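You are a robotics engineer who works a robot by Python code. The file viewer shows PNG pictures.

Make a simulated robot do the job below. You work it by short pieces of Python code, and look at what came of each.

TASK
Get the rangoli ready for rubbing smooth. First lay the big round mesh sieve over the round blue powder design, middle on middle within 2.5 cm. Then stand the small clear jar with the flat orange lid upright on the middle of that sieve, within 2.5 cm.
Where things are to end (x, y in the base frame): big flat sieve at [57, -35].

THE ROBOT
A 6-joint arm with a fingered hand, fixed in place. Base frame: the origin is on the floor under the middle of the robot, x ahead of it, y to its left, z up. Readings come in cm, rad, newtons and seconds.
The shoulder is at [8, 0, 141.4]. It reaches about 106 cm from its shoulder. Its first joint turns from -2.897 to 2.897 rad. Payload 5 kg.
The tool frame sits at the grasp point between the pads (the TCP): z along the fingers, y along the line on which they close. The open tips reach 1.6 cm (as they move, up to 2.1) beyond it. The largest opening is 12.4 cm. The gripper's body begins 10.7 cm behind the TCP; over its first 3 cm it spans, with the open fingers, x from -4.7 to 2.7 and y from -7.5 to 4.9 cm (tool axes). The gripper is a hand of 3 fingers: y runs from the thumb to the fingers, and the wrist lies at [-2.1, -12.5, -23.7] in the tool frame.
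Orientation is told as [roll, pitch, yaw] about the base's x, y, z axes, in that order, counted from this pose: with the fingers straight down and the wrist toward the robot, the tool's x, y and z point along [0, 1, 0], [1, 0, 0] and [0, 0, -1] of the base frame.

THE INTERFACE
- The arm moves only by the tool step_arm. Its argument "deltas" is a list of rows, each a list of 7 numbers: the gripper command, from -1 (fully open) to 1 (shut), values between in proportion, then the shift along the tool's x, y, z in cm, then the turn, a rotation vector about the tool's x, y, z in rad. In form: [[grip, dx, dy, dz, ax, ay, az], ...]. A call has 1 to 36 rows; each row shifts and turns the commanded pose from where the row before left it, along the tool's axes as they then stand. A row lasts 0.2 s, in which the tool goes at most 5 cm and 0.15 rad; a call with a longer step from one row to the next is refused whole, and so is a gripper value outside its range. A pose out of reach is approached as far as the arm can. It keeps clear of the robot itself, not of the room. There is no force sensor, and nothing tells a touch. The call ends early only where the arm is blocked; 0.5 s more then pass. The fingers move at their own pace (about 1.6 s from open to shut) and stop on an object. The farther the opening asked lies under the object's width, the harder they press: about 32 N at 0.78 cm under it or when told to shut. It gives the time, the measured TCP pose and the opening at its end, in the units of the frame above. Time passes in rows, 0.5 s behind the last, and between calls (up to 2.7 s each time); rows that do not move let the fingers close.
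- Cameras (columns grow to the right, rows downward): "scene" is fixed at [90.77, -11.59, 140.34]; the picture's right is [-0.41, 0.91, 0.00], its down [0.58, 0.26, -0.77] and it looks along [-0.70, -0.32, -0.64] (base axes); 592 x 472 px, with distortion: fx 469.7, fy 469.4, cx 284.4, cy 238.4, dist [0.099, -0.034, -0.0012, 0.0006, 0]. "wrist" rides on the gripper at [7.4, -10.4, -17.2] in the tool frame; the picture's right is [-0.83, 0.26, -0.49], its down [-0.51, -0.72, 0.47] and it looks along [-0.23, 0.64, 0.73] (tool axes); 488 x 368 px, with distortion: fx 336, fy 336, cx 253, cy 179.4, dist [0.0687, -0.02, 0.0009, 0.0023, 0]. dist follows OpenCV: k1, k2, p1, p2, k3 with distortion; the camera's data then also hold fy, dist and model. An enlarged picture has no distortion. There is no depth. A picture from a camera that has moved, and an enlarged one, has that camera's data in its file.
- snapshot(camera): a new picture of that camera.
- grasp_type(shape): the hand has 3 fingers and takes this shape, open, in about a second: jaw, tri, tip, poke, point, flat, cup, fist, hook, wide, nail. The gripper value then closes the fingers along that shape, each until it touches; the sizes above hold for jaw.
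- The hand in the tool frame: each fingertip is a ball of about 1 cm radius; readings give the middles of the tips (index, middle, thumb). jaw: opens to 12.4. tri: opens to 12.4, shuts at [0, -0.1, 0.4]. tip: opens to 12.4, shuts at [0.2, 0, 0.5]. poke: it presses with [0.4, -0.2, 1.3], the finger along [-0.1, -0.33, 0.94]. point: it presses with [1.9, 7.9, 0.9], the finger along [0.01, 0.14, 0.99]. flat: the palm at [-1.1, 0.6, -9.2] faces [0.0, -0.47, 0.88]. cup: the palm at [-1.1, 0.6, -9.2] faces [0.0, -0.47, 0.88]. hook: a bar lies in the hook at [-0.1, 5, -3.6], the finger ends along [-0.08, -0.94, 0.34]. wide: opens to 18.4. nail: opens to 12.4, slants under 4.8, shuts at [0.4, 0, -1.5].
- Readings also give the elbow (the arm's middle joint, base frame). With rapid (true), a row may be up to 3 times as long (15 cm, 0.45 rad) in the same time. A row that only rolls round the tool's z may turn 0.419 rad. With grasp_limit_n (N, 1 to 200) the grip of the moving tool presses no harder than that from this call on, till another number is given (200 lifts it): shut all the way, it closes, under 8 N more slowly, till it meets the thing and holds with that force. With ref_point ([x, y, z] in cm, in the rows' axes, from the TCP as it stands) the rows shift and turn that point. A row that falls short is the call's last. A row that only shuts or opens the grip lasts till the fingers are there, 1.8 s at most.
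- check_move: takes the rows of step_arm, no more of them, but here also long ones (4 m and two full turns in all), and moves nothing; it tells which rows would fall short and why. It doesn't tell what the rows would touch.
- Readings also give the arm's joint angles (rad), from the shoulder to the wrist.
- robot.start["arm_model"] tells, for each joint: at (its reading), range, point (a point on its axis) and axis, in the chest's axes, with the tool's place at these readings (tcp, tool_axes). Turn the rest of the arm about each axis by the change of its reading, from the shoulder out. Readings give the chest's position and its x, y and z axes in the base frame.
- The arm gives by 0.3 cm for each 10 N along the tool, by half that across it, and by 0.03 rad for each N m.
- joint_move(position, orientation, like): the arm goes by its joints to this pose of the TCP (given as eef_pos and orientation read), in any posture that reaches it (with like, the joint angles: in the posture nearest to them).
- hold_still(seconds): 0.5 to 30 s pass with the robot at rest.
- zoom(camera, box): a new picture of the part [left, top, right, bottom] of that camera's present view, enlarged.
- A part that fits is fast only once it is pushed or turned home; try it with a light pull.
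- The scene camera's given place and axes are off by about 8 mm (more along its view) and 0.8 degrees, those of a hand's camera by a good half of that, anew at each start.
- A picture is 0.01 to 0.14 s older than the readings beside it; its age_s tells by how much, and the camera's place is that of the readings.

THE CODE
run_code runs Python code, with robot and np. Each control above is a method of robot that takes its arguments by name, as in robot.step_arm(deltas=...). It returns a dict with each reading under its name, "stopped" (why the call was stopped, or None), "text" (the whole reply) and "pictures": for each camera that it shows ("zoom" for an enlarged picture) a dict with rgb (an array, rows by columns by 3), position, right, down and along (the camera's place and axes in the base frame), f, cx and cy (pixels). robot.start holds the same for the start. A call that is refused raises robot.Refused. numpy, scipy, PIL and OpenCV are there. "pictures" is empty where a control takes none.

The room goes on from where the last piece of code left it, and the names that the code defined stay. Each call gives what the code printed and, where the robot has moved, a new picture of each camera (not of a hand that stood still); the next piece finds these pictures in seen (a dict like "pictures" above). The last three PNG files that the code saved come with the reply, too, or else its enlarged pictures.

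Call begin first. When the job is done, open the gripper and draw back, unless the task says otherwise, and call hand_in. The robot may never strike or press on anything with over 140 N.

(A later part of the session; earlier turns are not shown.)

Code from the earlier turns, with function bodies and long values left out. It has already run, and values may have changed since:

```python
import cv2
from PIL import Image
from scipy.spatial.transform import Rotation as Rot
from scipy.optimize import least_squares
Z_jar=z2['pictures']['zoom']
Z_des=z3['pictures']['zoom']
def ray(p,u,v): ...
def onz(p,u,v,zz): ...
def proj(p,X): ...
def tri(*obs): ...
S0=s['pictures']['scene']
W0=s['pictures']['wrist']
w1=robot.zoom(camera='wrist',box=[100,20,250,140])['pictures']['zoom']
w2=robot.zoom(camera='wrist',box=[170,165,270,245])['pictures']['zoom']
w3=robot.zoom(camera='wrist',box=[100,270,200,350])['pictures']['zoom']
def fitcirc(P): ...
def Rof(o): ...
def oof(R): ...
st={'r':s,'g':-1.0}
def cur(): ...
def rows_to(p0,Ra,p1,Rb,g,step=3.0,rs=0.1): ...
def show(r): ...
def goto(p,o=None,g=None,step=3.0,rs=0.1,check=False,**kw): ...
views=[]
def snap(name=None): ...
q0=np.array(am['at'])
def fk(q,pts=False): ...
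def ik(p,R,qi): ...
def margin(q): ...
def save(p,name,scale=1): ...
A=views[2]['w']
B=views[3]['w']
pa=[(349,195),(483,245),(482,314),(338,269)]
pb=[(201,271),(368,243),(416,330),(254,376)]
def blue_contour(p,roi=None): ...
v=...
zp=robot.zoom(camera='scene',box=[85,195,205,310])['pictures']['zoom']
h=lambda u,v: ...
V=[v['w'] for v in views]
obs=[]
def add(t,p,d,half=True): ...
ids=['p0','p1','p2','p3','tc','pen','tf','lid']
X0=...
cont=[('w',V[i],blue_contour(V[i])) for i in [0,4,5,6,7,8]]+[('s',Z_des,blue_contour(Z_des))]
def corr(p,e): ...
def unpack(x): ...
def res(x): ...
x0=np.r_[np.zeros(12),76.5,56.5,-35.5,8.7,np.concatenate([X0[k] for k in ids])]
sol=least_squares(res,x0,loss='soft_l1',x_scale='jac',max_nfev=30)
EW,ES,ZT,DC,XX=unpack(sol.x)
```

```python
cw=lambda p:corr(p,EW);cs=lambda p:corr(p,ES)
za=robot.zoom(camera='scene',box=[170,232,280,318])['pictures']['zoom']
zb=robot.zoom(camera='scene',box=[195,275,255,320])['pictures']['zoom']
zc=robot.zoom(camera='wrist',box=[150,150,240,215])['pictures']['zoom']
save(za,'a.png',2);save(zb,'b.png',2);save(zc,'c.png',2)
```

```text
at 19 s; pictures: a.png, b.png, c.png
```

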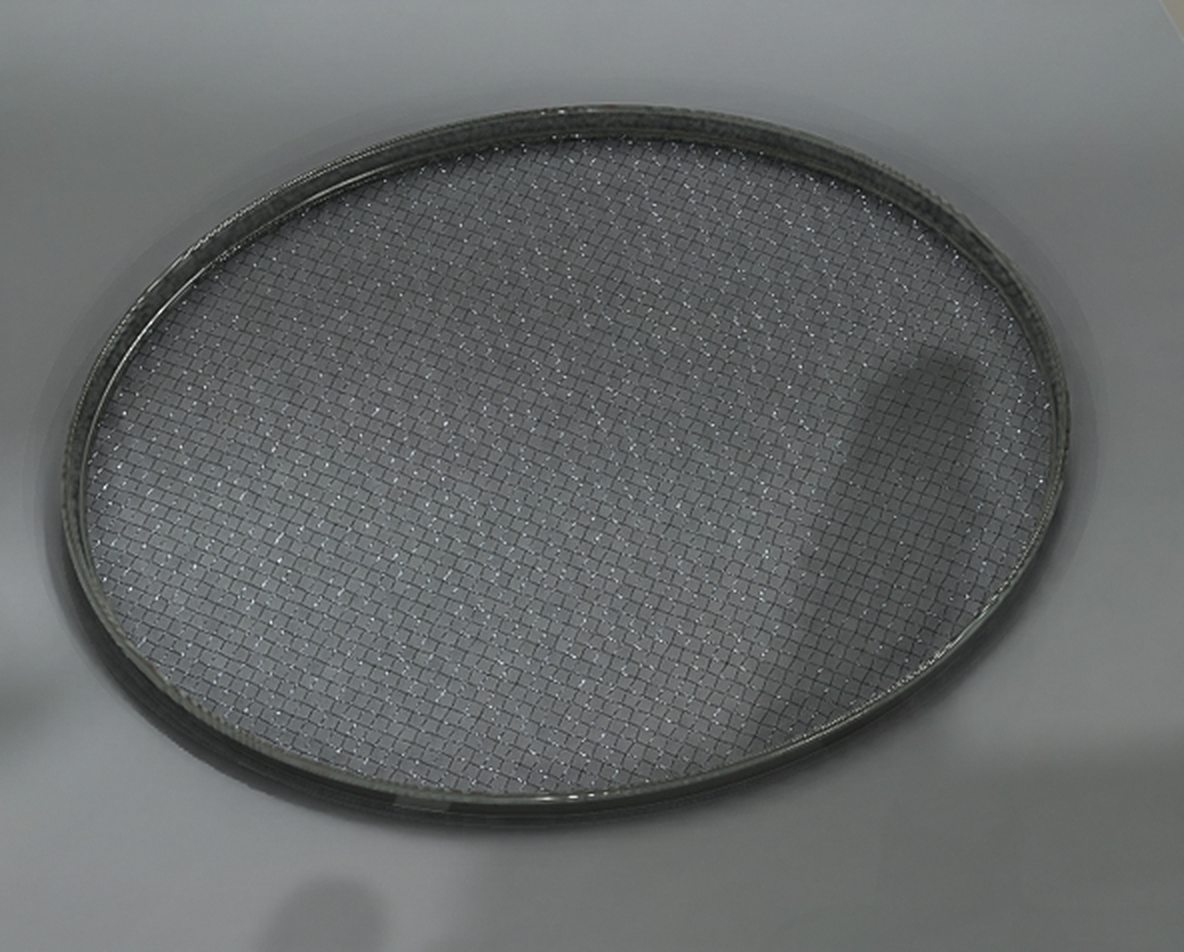

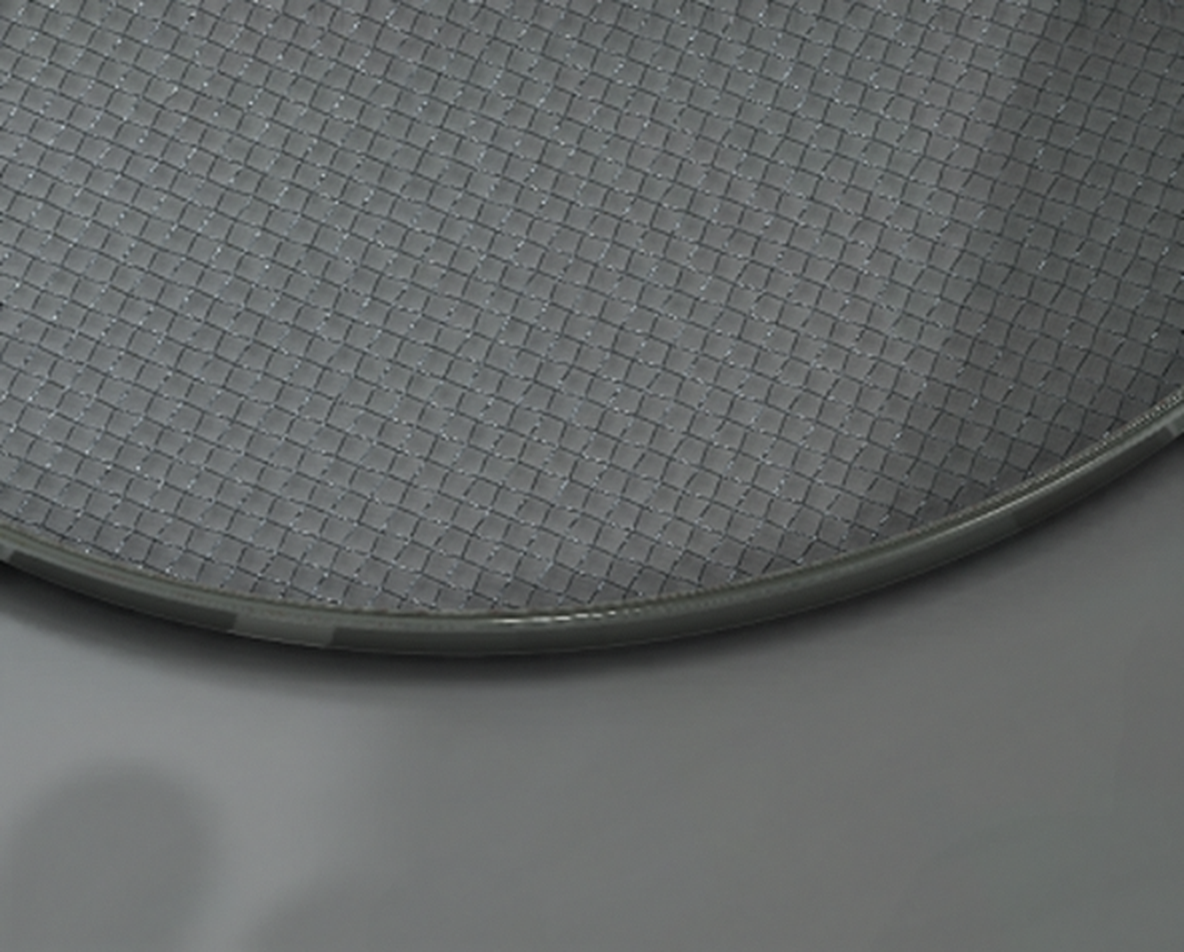

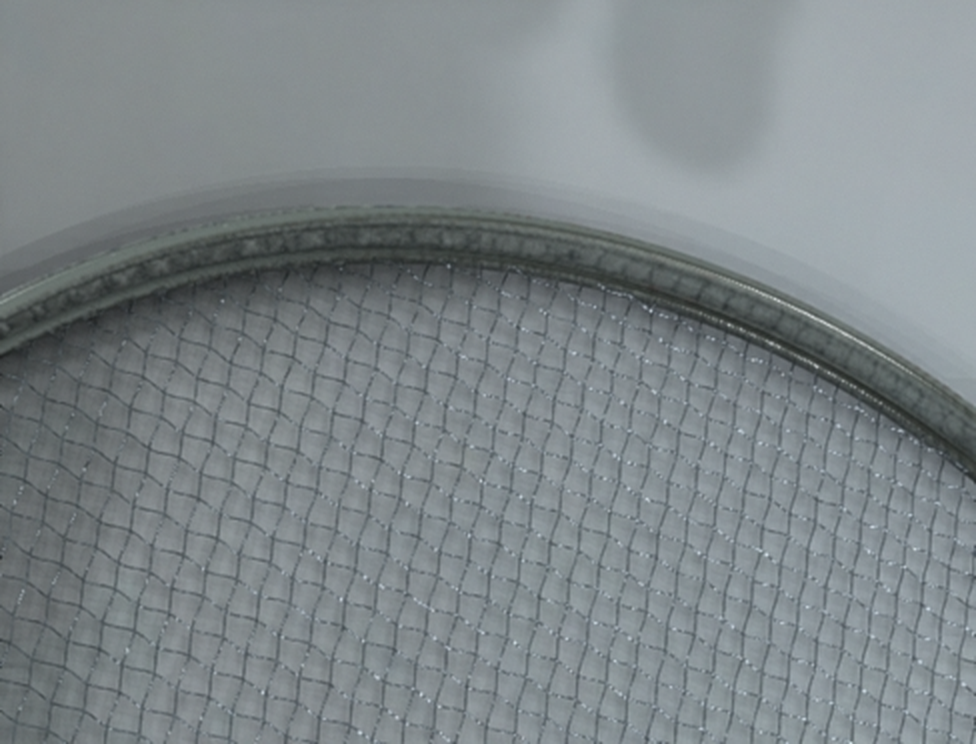

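```python
far=[(62,500),(66,450),(82,392),(130,312),(200,240),(300,176),(400,135),(500,112),(600,104),(700,110),(800,133),(900,176),(980,236),(1040,310),(1069,400)]
nearin=[(200,700),(300,757),(400,785),(500,795),(600,792),(700,771),(800,735),(900,678),(980,606)]
for hh in [0.4,0.6,0.8,1.0]:
    print(hh,fitcirc([onz(cs(za),*h(u,v),ZT+hh) for u,v in far]),
      fitcirc([onz(cw(w1),u,v,ZT+hh) for u,v in [(55,135),(80,75),(170,41),(270,64),(360,124),(410,190),(420,245)]]))
r=robot.grasp_type(shape='wide');st['r']=r;print(r['text'])
```

```text
0.4 (array([ 35.06, -48.9 ]), np.float64(8.99), np.float64(0.043)) (array([ 35.5, -48.8]), np.float64(9.12), np.float64(0.065))
0.6 (array([ 35.24, -48.78]), np.float64(8.96), np.float64(0.042)) (array([ 35.28, -48.83]), np.float64(9.07), np.float64(0.065))
0.8 (array([ 35.41, -48.66]), np.float64(8.93), np.float64(0.042)) (array([ 35.05, -48.86]), np.float64(9.02), np.float64(0.064))
1.0 (array([ 35.59, -48.54]), np.float64(8.9), np.float64(0.042)) (array([ 34.83, -48.89]), np.float64(8.97), np.float64(0.064))
t: 19.5
eef_pos: [30.06, -48.02, 89.86]
orientation: [0.004, 0.001, -0.1]
grip_width: 18.13
shape: wide
fingertips: [[0.85, 10.01, -1.83], [-1.6, 9.74, -1.59], [0.29, -10.16, -1.78]]
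joint angles: [1.381, 0.265, 0.0, 1.724, 0.625, -1.745, -1.087]
elbow: [10.75, -14.18, 102.6]
chest position: [-0.01, -0.06, 141.31]
chest axes: [[1.0, 0.0, 0.0], [0.0, 1.0, 0.0001], [0.0, -0.0001, 1.0]]
at 19 s; pictures: scene, wrist
```

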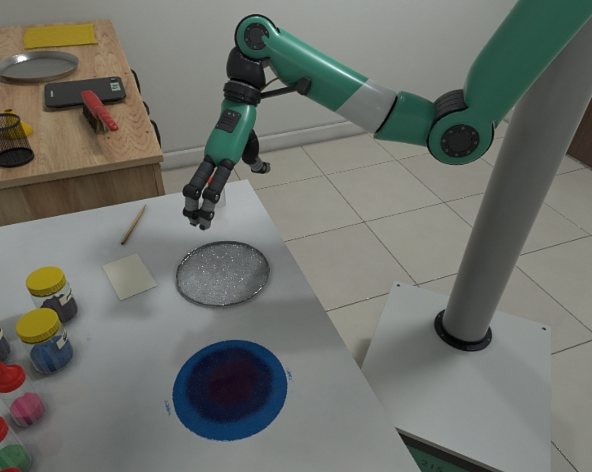

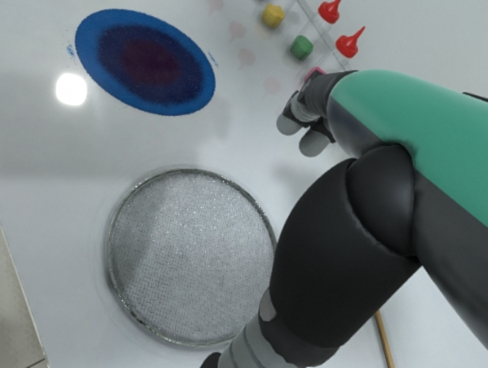

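```python
r=robot.step_arm(deltas=[[-1,0,0,0,0,0,0]]*5);st['r']=r;print(r['text'])
za2=robot.zoom(camera='scene',box=[170,130,290,240])['pictures']['zoom']
zb2=robot.zoom(camera='wrist',box=[260,85,360,165])['pictures']['zoom']
save(za2,'a.png',2);save(zb2,'b.png',2)
```

```text
t: 20.6
eef_pos: [30.06, -48.01, 89.85]
orientation: [0.004, 0.001, -0.1]
grip_width: 18.38
shape: wide
fingertips: [[0.86, 10.04, -1.96], [-1.66, 10.26, -1.9], [-0.03, -10.27, -2.01]]
joint angles: [1.381, 0.265, 0.0, 1.724, 0.625, -1.745, -1.087]
elbow: [10.75, -14.18, 102.6]
joints allow a turn about the tool's z of: [2.443, -0.524]
chest position: [-0.01, -0.06, 141.31]
chest axes: [[1.0, 0.0, 0.0], [0.0, 1.0, 0.0001], [0.0, -0.0001, 1.0]]
at 21 s; pictures: scene, wrist, a.png, b.png
```

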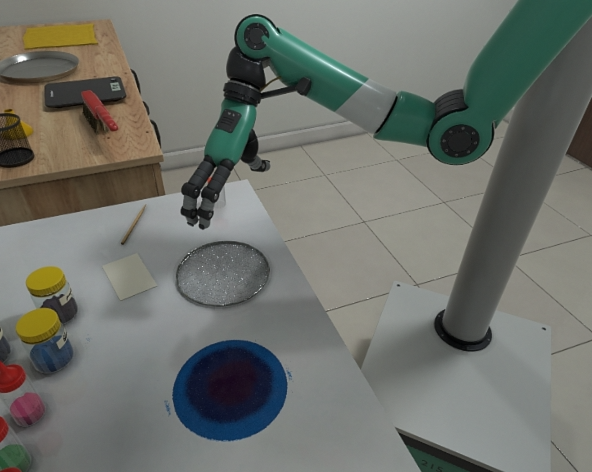

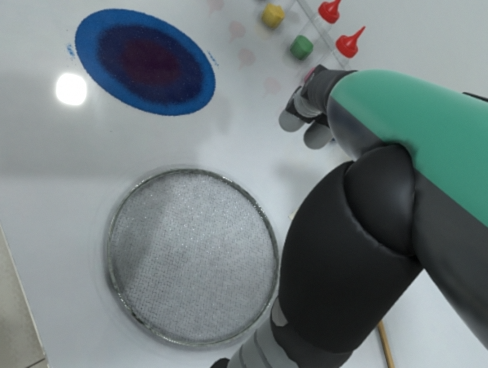

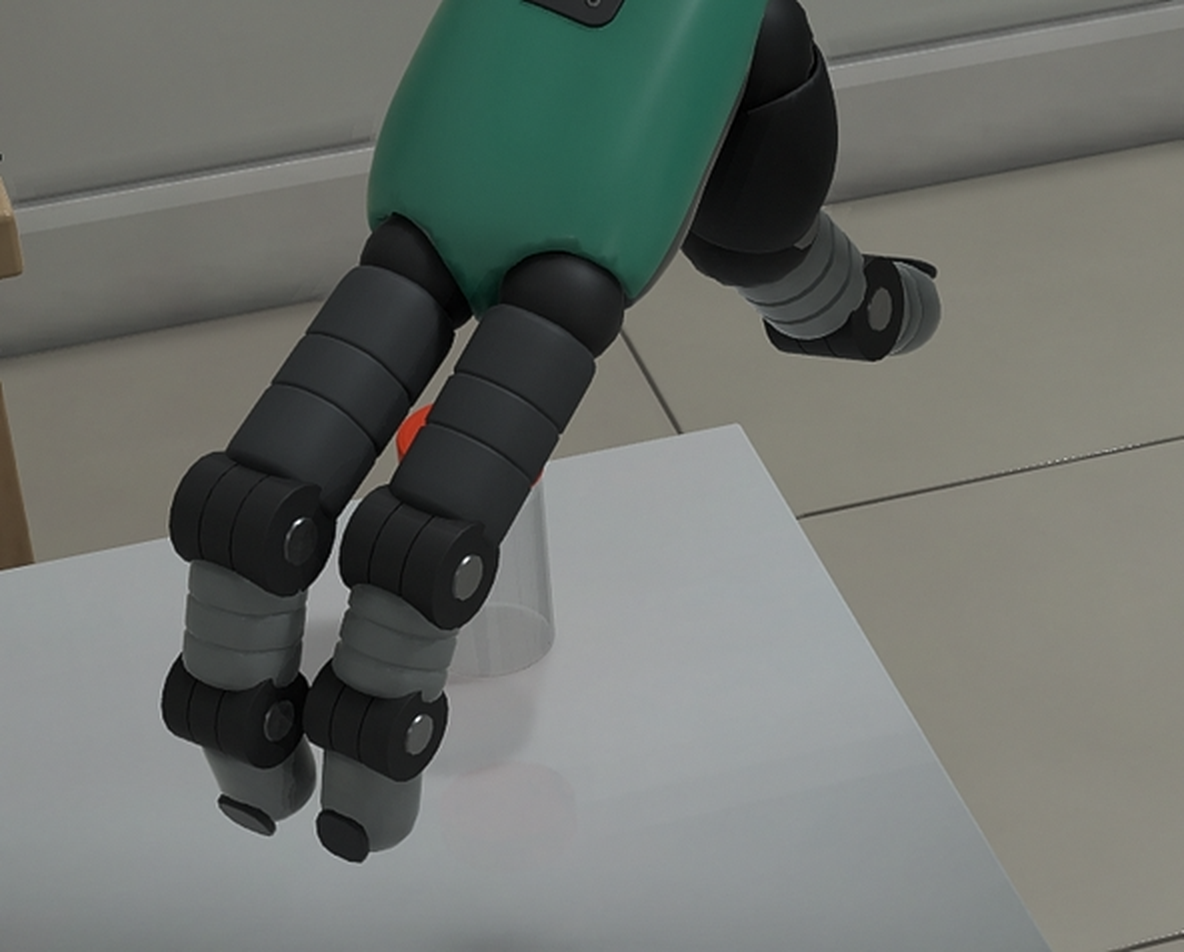

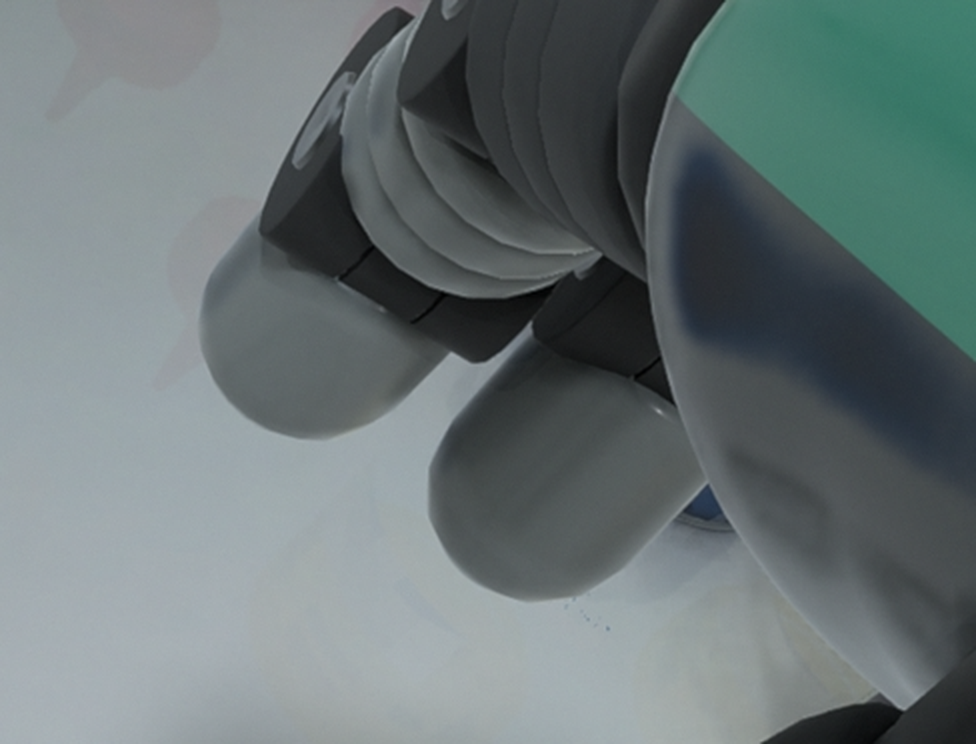

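```python
goto([35.3,-48.8,86],[0,0,-1.1],step=2)
def tips(r=None):
    r=r or st['r'];p=np.array(r['eef_pos']);R=Rof(r['orientation'])
    return p+np.array(r['fingertips'])@R.T
def zoom_at(X,half=30,cam='scene',name=None,scale=2):
    if cam=='scene': p=cs(S0);W,H=592,472
    else: p=cw(robot.snapshot(camera='wrist')['pictures']['wrist']);W,H=488,368
    u,v=proj(p,X)[0];hv=half*H/W
    u=np.clip(u,half,W-half);v=np.clip(v,hv,H-hv)
    zz=robot.zoom(camera=cam,box=[int(u-half),int(v-hv),int(u+half),int(v+hv)])['pictures']['zoom']
    zz=cs(zz) if cam=='scene' else cw(zz)
    if name: save(zz,name,scale)
    return zz
def draw(p,name,pts=(),circles=(),balls=(),scale=2):
    im=np.asarray(p['rgb']).astype(np.uint8);im=cv2.resize(im,None,fx=scale,fy=scale,interpolation=cv2.INTER_CUBIC)
    f=lambda uv:tuple(int(round(a)) for a in (np.array(uv)+.5)*scale-.5)
    for X in pts: cv2.drawMarker(im,f(proj(p,X)[0]),(255,0,0),cv2.MARKER_CROSS,10,1)
    for c,r in circles:
        a=np.linspace(0,2*np.pi,120);P=np.array(c)+np.c_[r*np.cos(a),r*np.sin(a),0*a]
        for uv in proj(p,P): cv2.circle(im,f(uv),1,(0,255,0),-1)
    for X in balls:
        d=(np.array(X)-p['position'])@p['along'];cv2.circle(im,f(proj(p,X)[0]),int(p['f']/d*scale),(255,255,0),1)
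    Image.fromarray(im).save(name)
T=tips();print(T)
t1=zoom_at(T[2]+[0,0,2],40);draw(t1,'a.png',balls=T)
t2=zoom_at(T[0]+[0,0,2],40);draw(t2,'b.png',balls=T)
```

```text
pos [35.27, -48.71, 86.11] ori [0.002, -0.001, -1.108] w 18.38 stopped None j [1.1, 0.086, 0.0, 1.854, -0.003, -1.293, 0.009]
[[ 40.518 -57.31   88.082]
 [ 38.361 -58.632  88.017]
 [ 30.654 -39.534  88.11 ]]
at 23 s; pictures: scene, wrist, a.png, b.png
```

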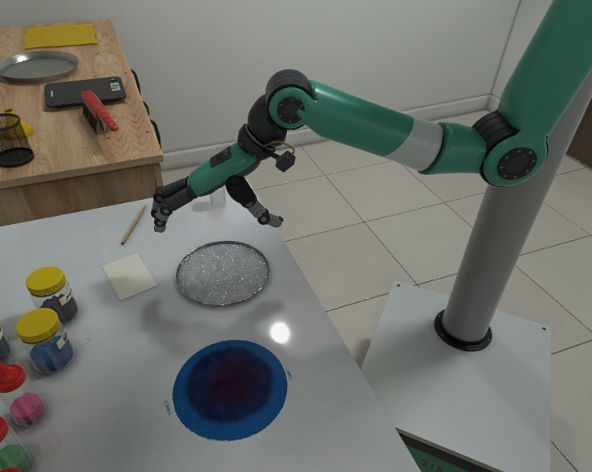

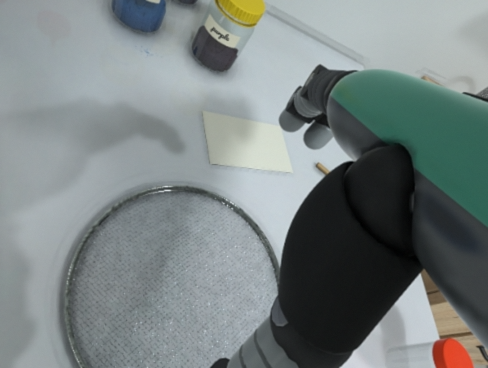

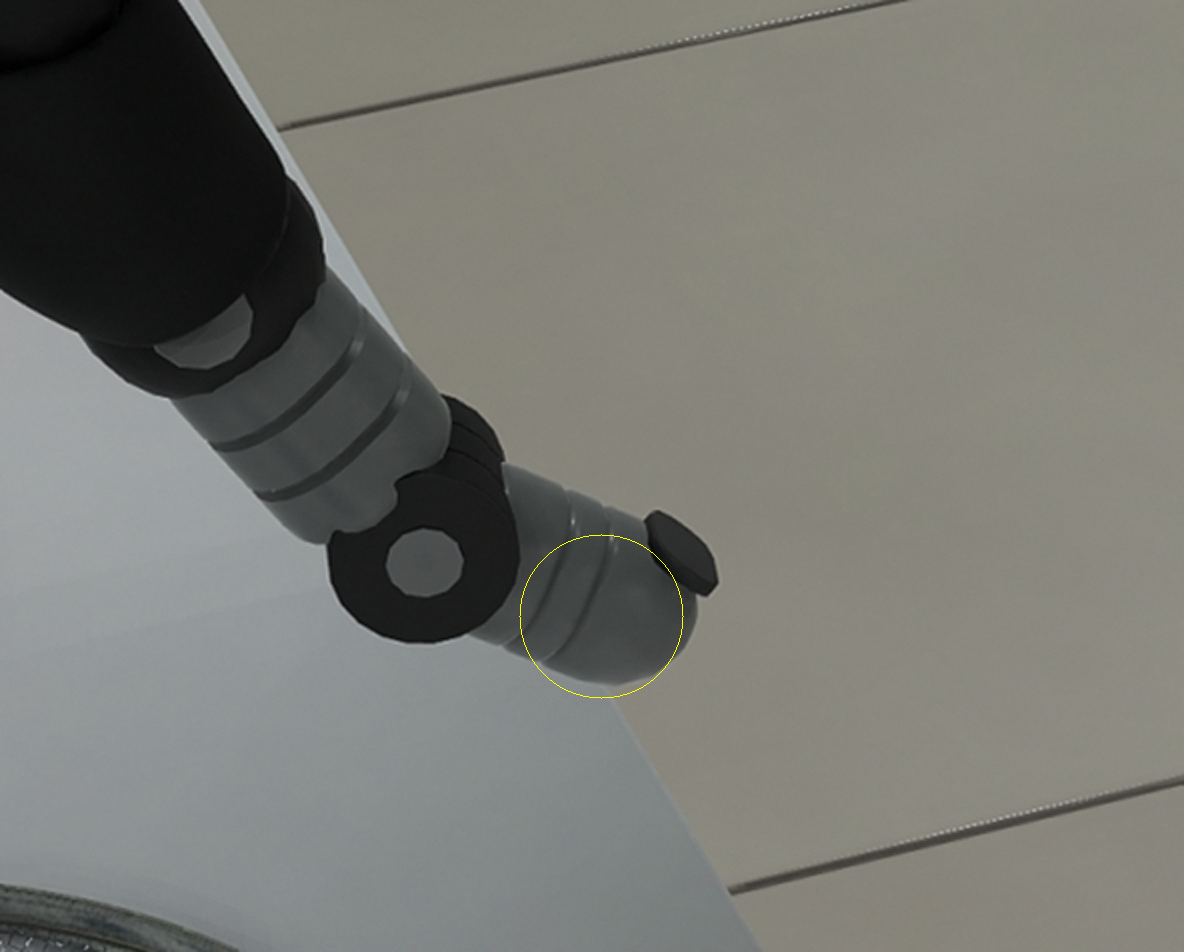

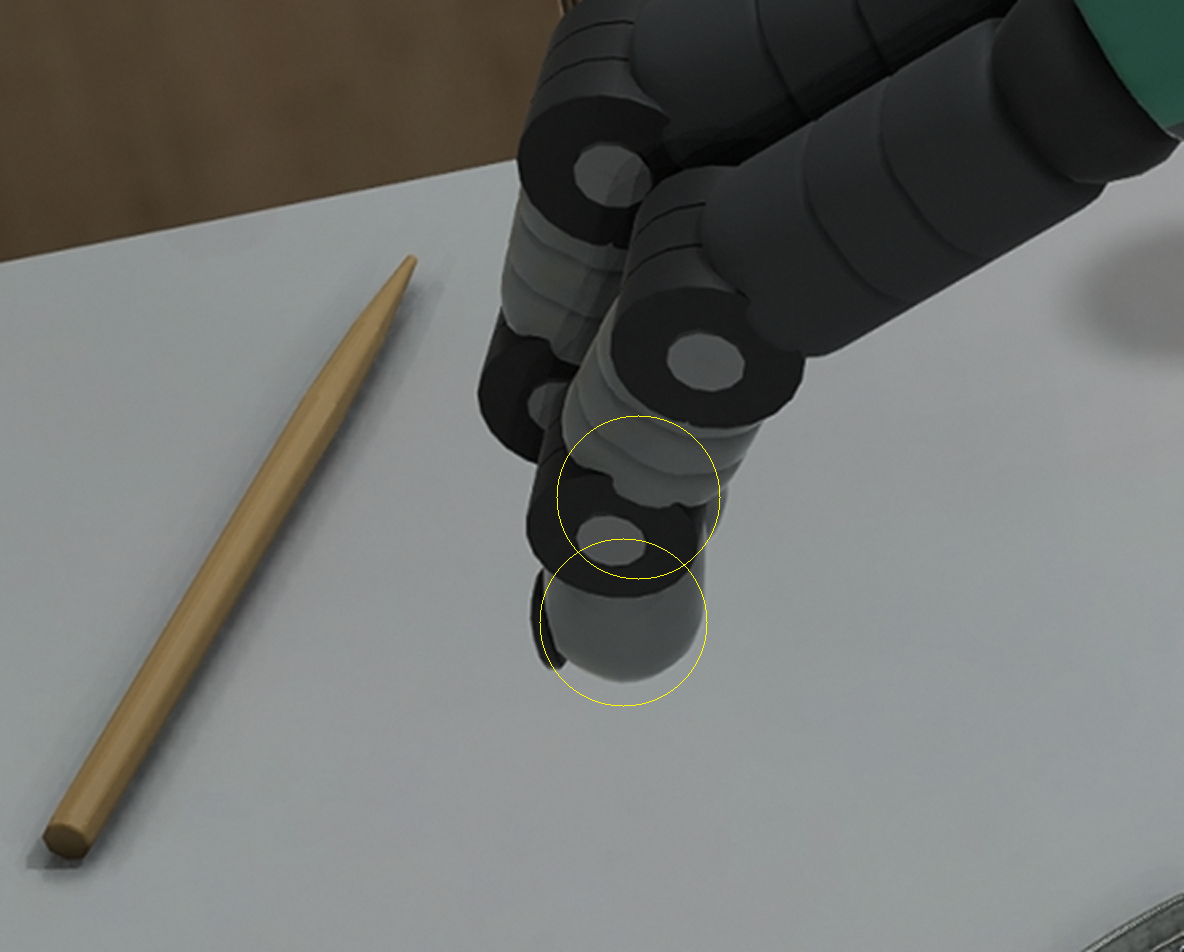

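```python
r=robot.grasp_type(shape='nail');st['r']=r;print(r['grip_width'],r['fingertips'])
def grip(g,n=3,**kw):
    r=robot.step_arm(deltas=[[g,0,0,0,0,0,0]]*n,**kw);st['r']=r;st['g']=g
    print('g',g,'w',r['grip_width'],r['fingertips'],r['eef_pos'],r['orientation'],r['stopped']);return r
for g,nm in [(0.25,None),(0.5,'a.png'),(0.7,None),(0.85,'b.png'),(1.0,'c.png')]:
    grip(g)
    if nm:
        T=tips();t1=zoom_at(T.mean(0)+[0,0,1],45);draw(t1,nm,balls=T)
```

```text
11.61 [[-0.05, 7.09, 0.25], [-1.42, -0.26, -5.56], [0.35, -7.35, 0.16]]
g 0.25 w 4.81 [[0.3, 3.31, -1.54], [-1.28, -0.43, -5.67], [0.23, -3.45, -1.54]] [35.27, -48.71, 86.12] [0.0, 0.0, -1.106] None
g 0.5 w 2.99 [[0.36, 2.46, -1.41], [-1.28, -0.43, -5.67], [0.34, -2.61, -1.58]] [35.27, -48.71, 86.12] [0.0, 0.0, -1.106] None
g 0.7 w 1.71 [[0.51, 1.76, -1.38], [-1.28, -0.43, -5.67], [0.28, -1.93, -1.68]] [35.27, -48.71, 86.12] [0.0, 0.0, -1.106] None
g 0.85 w 0.82 [[0.48, 1.46, -1.41], [-1.28, -0.43, -5.67], [0.25, -1.49, -1.69]] [35.27, -48.71, 86.12] [0.0, 0.0, -1.106] None
g 1.0 w 0.01 [[0.72, 0.57, -1.46], [-1.21, -0.48, -6.48], [0.17, -0.64, -1.76]] [35.27, -48.71, 86.12] [0.0, 0.0, -1.106] None
at 32 s; pictures: scene, wrist, a.png, b.png, c.png
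```

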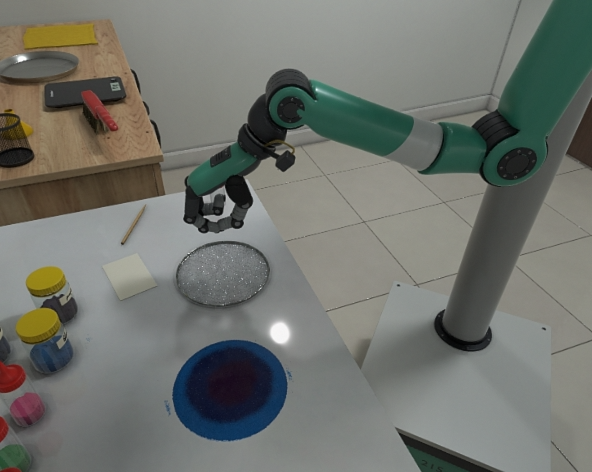

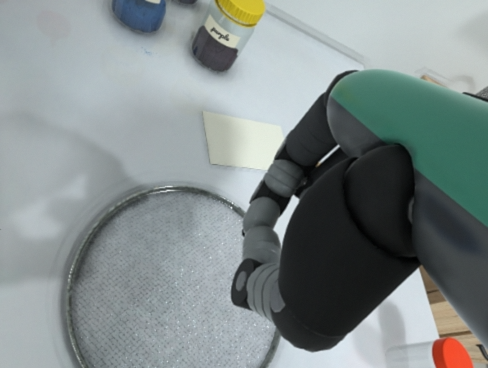

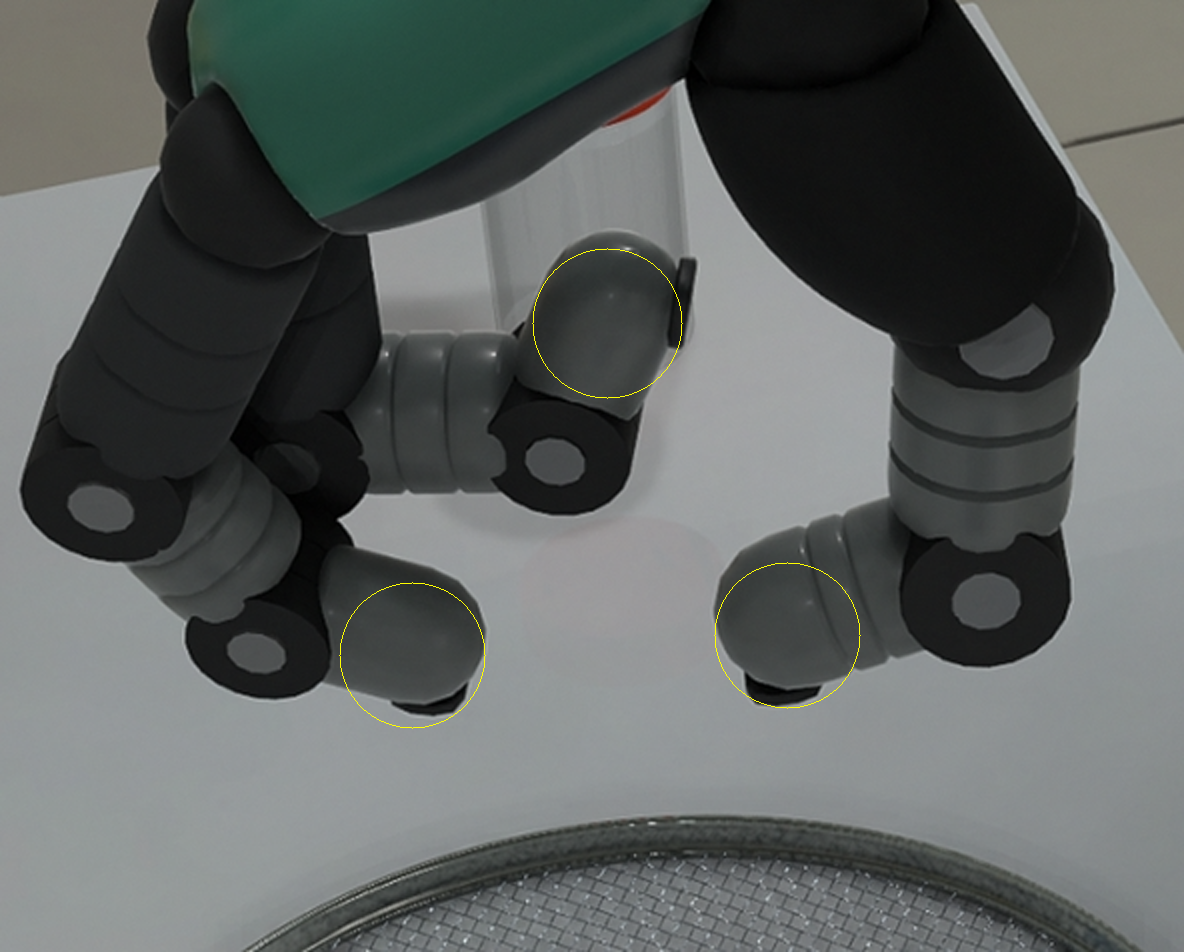

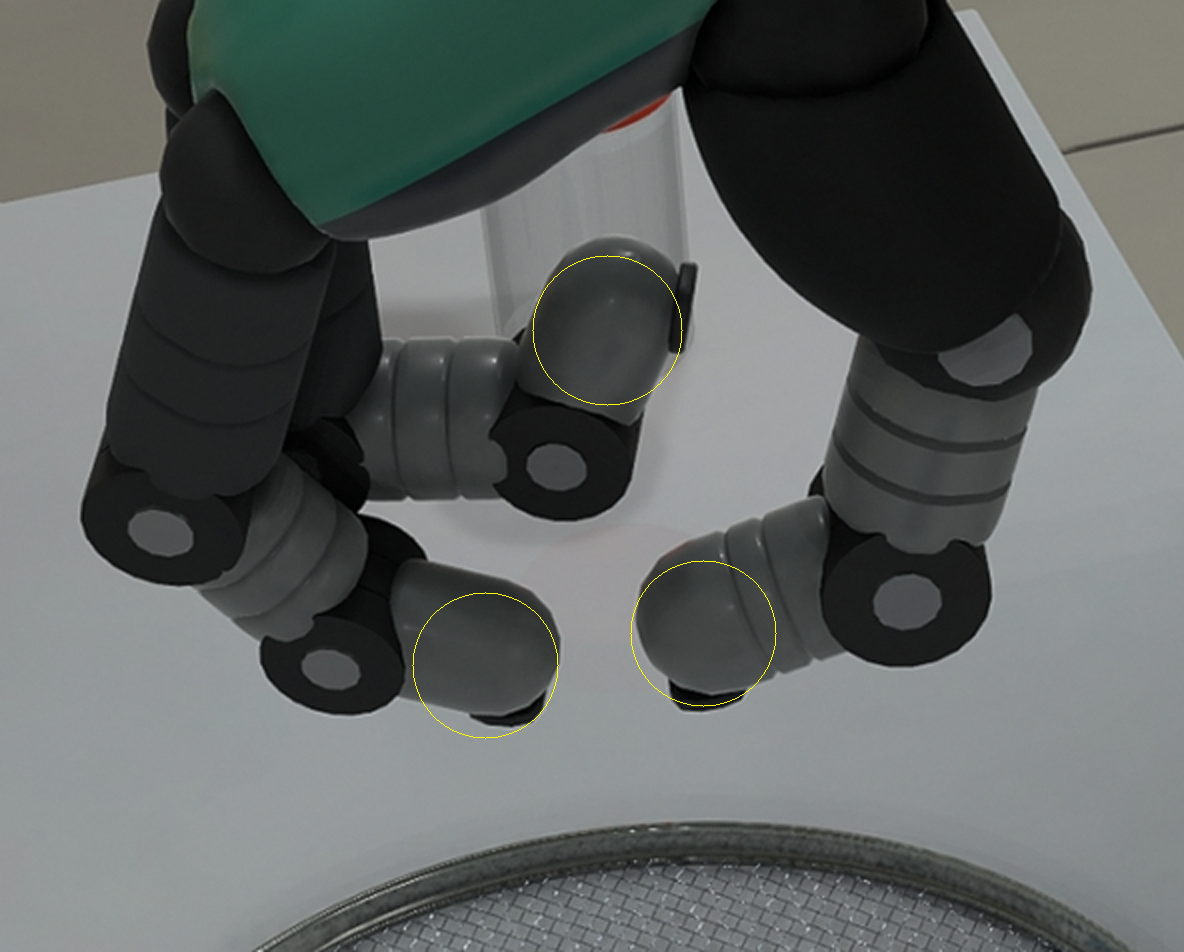

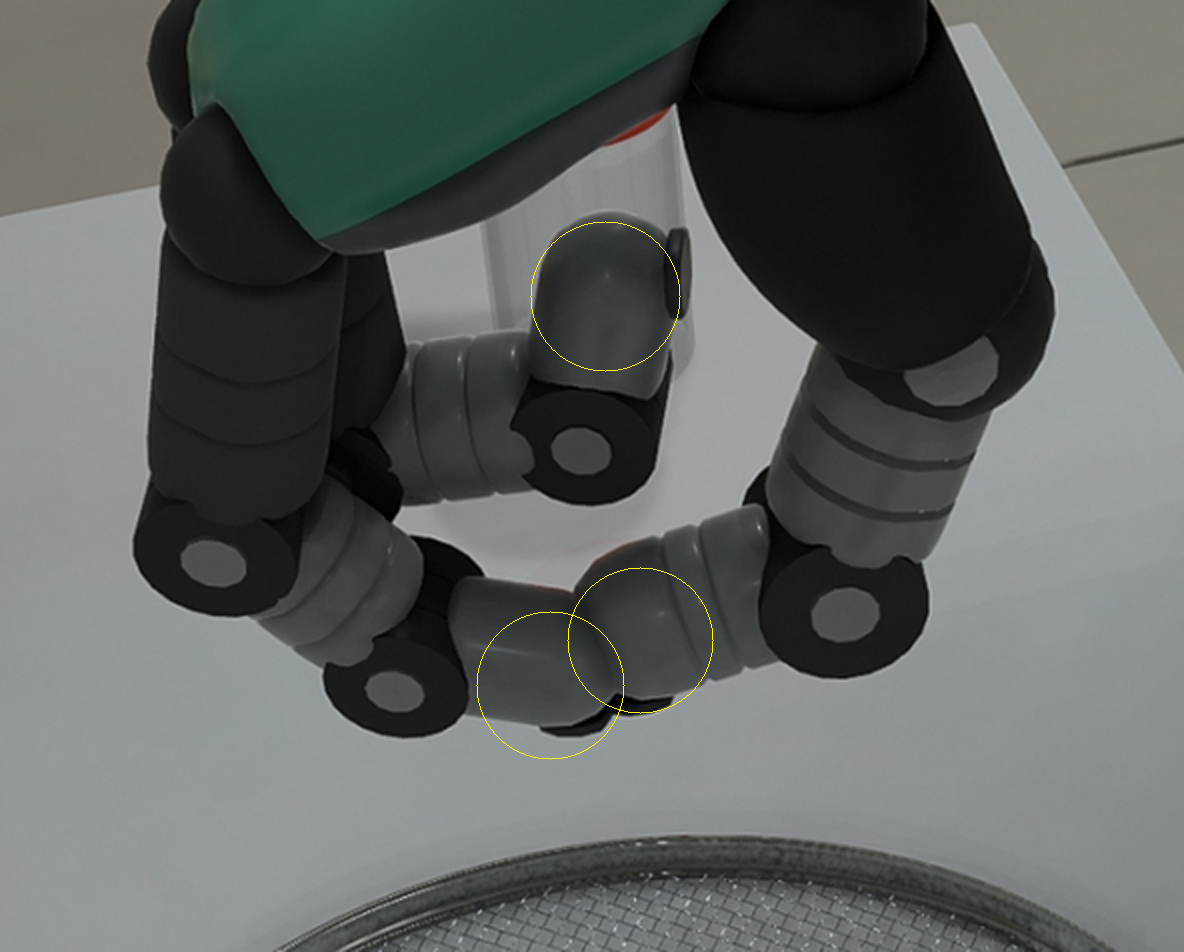

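```python
grip(0.5)
SC=np.array([35.25,-48.8]);YAW=0.5
u=np.array([np.cos(YAW),np.sin(YAW)]);tx=np.array([-u[1],u[0]])
G=SC+8.87*u-0.38*tx;print(G)
for zz in [75.8,80,86]:
    for P in [G,G+[21.3,13.6]]:
        q,e=ik(np.r_[P,zz],Rof([0,0,YAW]),q0);print(zz,q.round(2),round(e,2),round(margin(q),2))
goto([*G,85],[0,0,YAW],step=2)
goto([*G,79.5],[0,0,YAW],step=1.5)
T=tips();print(T)
t1=zoom_at([*G,77.5],45);draw(t1,'a.png',balls=T,circles=[([*SC,ZT+.65],9.0)])
t2=zoom_at([*G,77.5],70,cam='wrist');draw(t2,'b.png',balls=T,circles=[([*SC,ZT+.65],9.0)])
```

```text
g 0.5 w 3.09 [[0.43, 2.42, -1.54], [-1.39, -0.38, -5.74], [0.26, -2.67, -1.56]] [35.27, -48.71, 86.12] [0.0, 0.0, -1.106] None
[ 43.216 -44.881]
75.8 [ 1.12  0.46  0.    1.05  0.65 -1.55 -1.65] 0.0 0.46
75.8 [ 0.7   0.54  0.    0.91  0.63 -1.25 -1.34] 0.0 0.75
80 [ 1.12  0.45  0.    1.18  0.65 -1.65 -1.58] 0.0 0.36
80 [ 0.7   0.52  0.    1.07  0.61 -1.36 -1.26] 0.0 0.65
86 [ 1.12  0.45  0.    1.34  0.66 -1.77 -1.48] 0.0 0.23
86 [ 0.7   0.52  0.    1.23  0.6  -1.5  -1.17] 0.0 0.51
pos [43.17, -45.02, 84.91] ori [-0.004, 0.002, 0.51] w 3.09 stopped None j [1.124, 0.452, 0.0, 1.307, 0.654, -1.756, -1.508]
pos [43.17, -44.75, 79.52] ori [0.0, 0.0, 0.491] w 3.09 stopped None j [1.124, 0.445, 0.0, 1.169, 0.644, -1.632, -1.58]
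[[ 45.101 -43.23   81.06 ]
 [ 43.49  -46.155  85.26 ]
 [ 40.693 -45.78   81.08 ]]
at 39 s; pictures: scene, wrist, a.png, b.png
```

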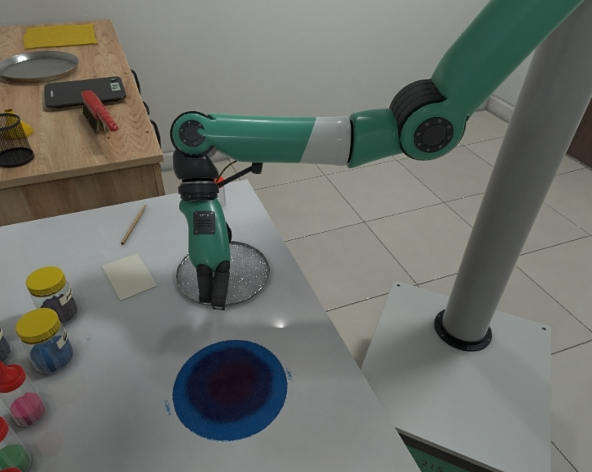

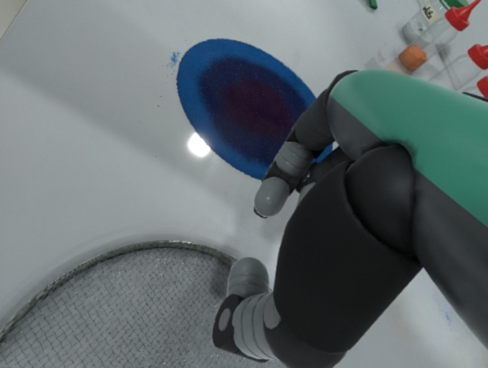

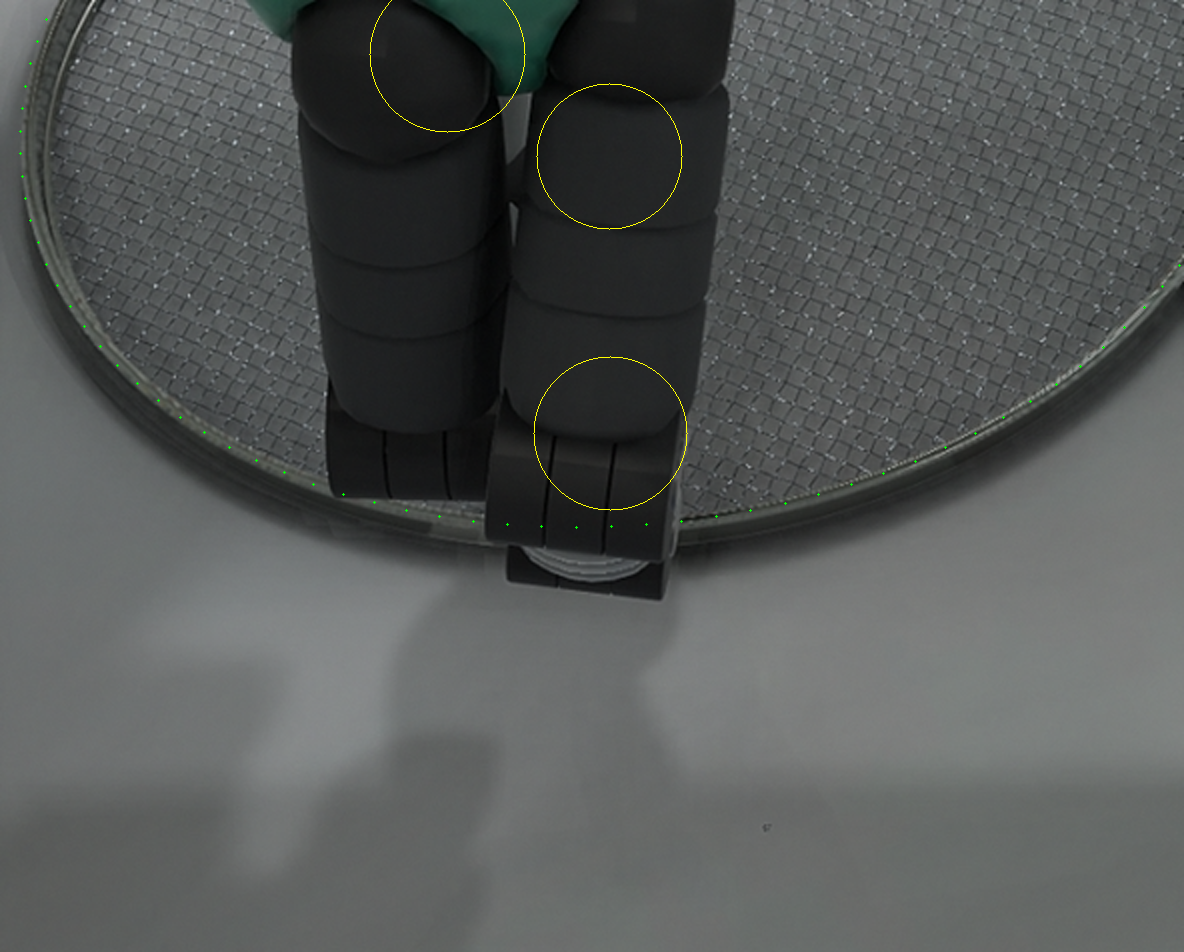

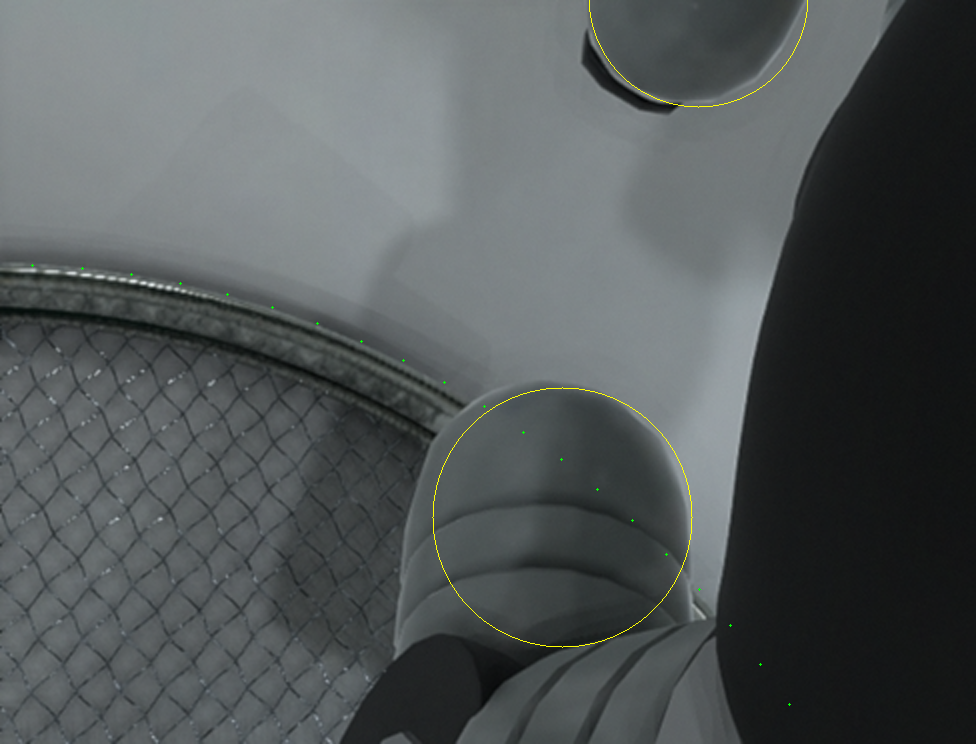

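```python
goto([*G,77.2],[0,0,YAW],step=0.8)
def down(d,g=None,**kw):
    g=st['g'] if g is None else g
    p,R=cur();v=R.T@np.array([0,0,-d]);n=int(max(1,np.ceil(abs(d)/0.5)))
    r=robot.step_arm(deltas=[[g,*map(float,v/n),0,0,0]]*n,**kw);st['r']=r
    print('dz',round(r['eef_pos'][2]-p[2],2),r['eef_pos'],r['orientation'],r['grip_width'],r['fingertips'],r['stopped']);return r
for i in range(4): down(0.25)
T=tips();print(T)
t1=zoom_at([*G,77.0],45);draw(t1,'a.png')
t2=zoom_at([*G,77.0],60,cam='wrist');draw(t2,'b.png',circles=[([*SC,ZT+.65],9.0)])
```

```text
pos [43.09, -44.98, 77.2] ori [0.002, 0.003, 0.499] w 3.09 stopped None j [1.126, 0.457, 0.0, 1.087, 0.642, -1.585, -1.628]
dz -0.32 [43.16, -44.96, 76.88] [0.002, 0.003, 0.499] 3.09 [[0.43, 2.42, -1.54], [-1.39, -0.38, -5.74], [0.26, -2.67, -1.56]] None
dz -0.19 [43.27, -44.89, 76.69] [0.002, 0.003, 0.499] 3.09 [[0.43, 2.42, -1.54], [-1.39, -0.38, -5.74], [0.26, -2.67, -1.56]] None
dz -0.26 [43.2, -44.99, 76.43] [0.001, 0.003, 0.499] 3.09 [[0.43, 2.42, -1.54], [-1.39, -0.38, -5.74], [0.26, -2.67, -1.56]] None
dz -0.26 [43.33, -44.94, 76.17] [0.002, 0.003, 0.499] 3.09 [[0.43, 2.42, -1.54], [-1.39, -0.38, -5.74], [0.26, -2.67, -1.56]] None
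[[ 45.255 -43.405  77.704]
 [ 43.682 -46.344  81.908]
 [ 40.867 -45.99   77.739]]
at 42 s; pictures: scene, wrist, a.png, b.png
```

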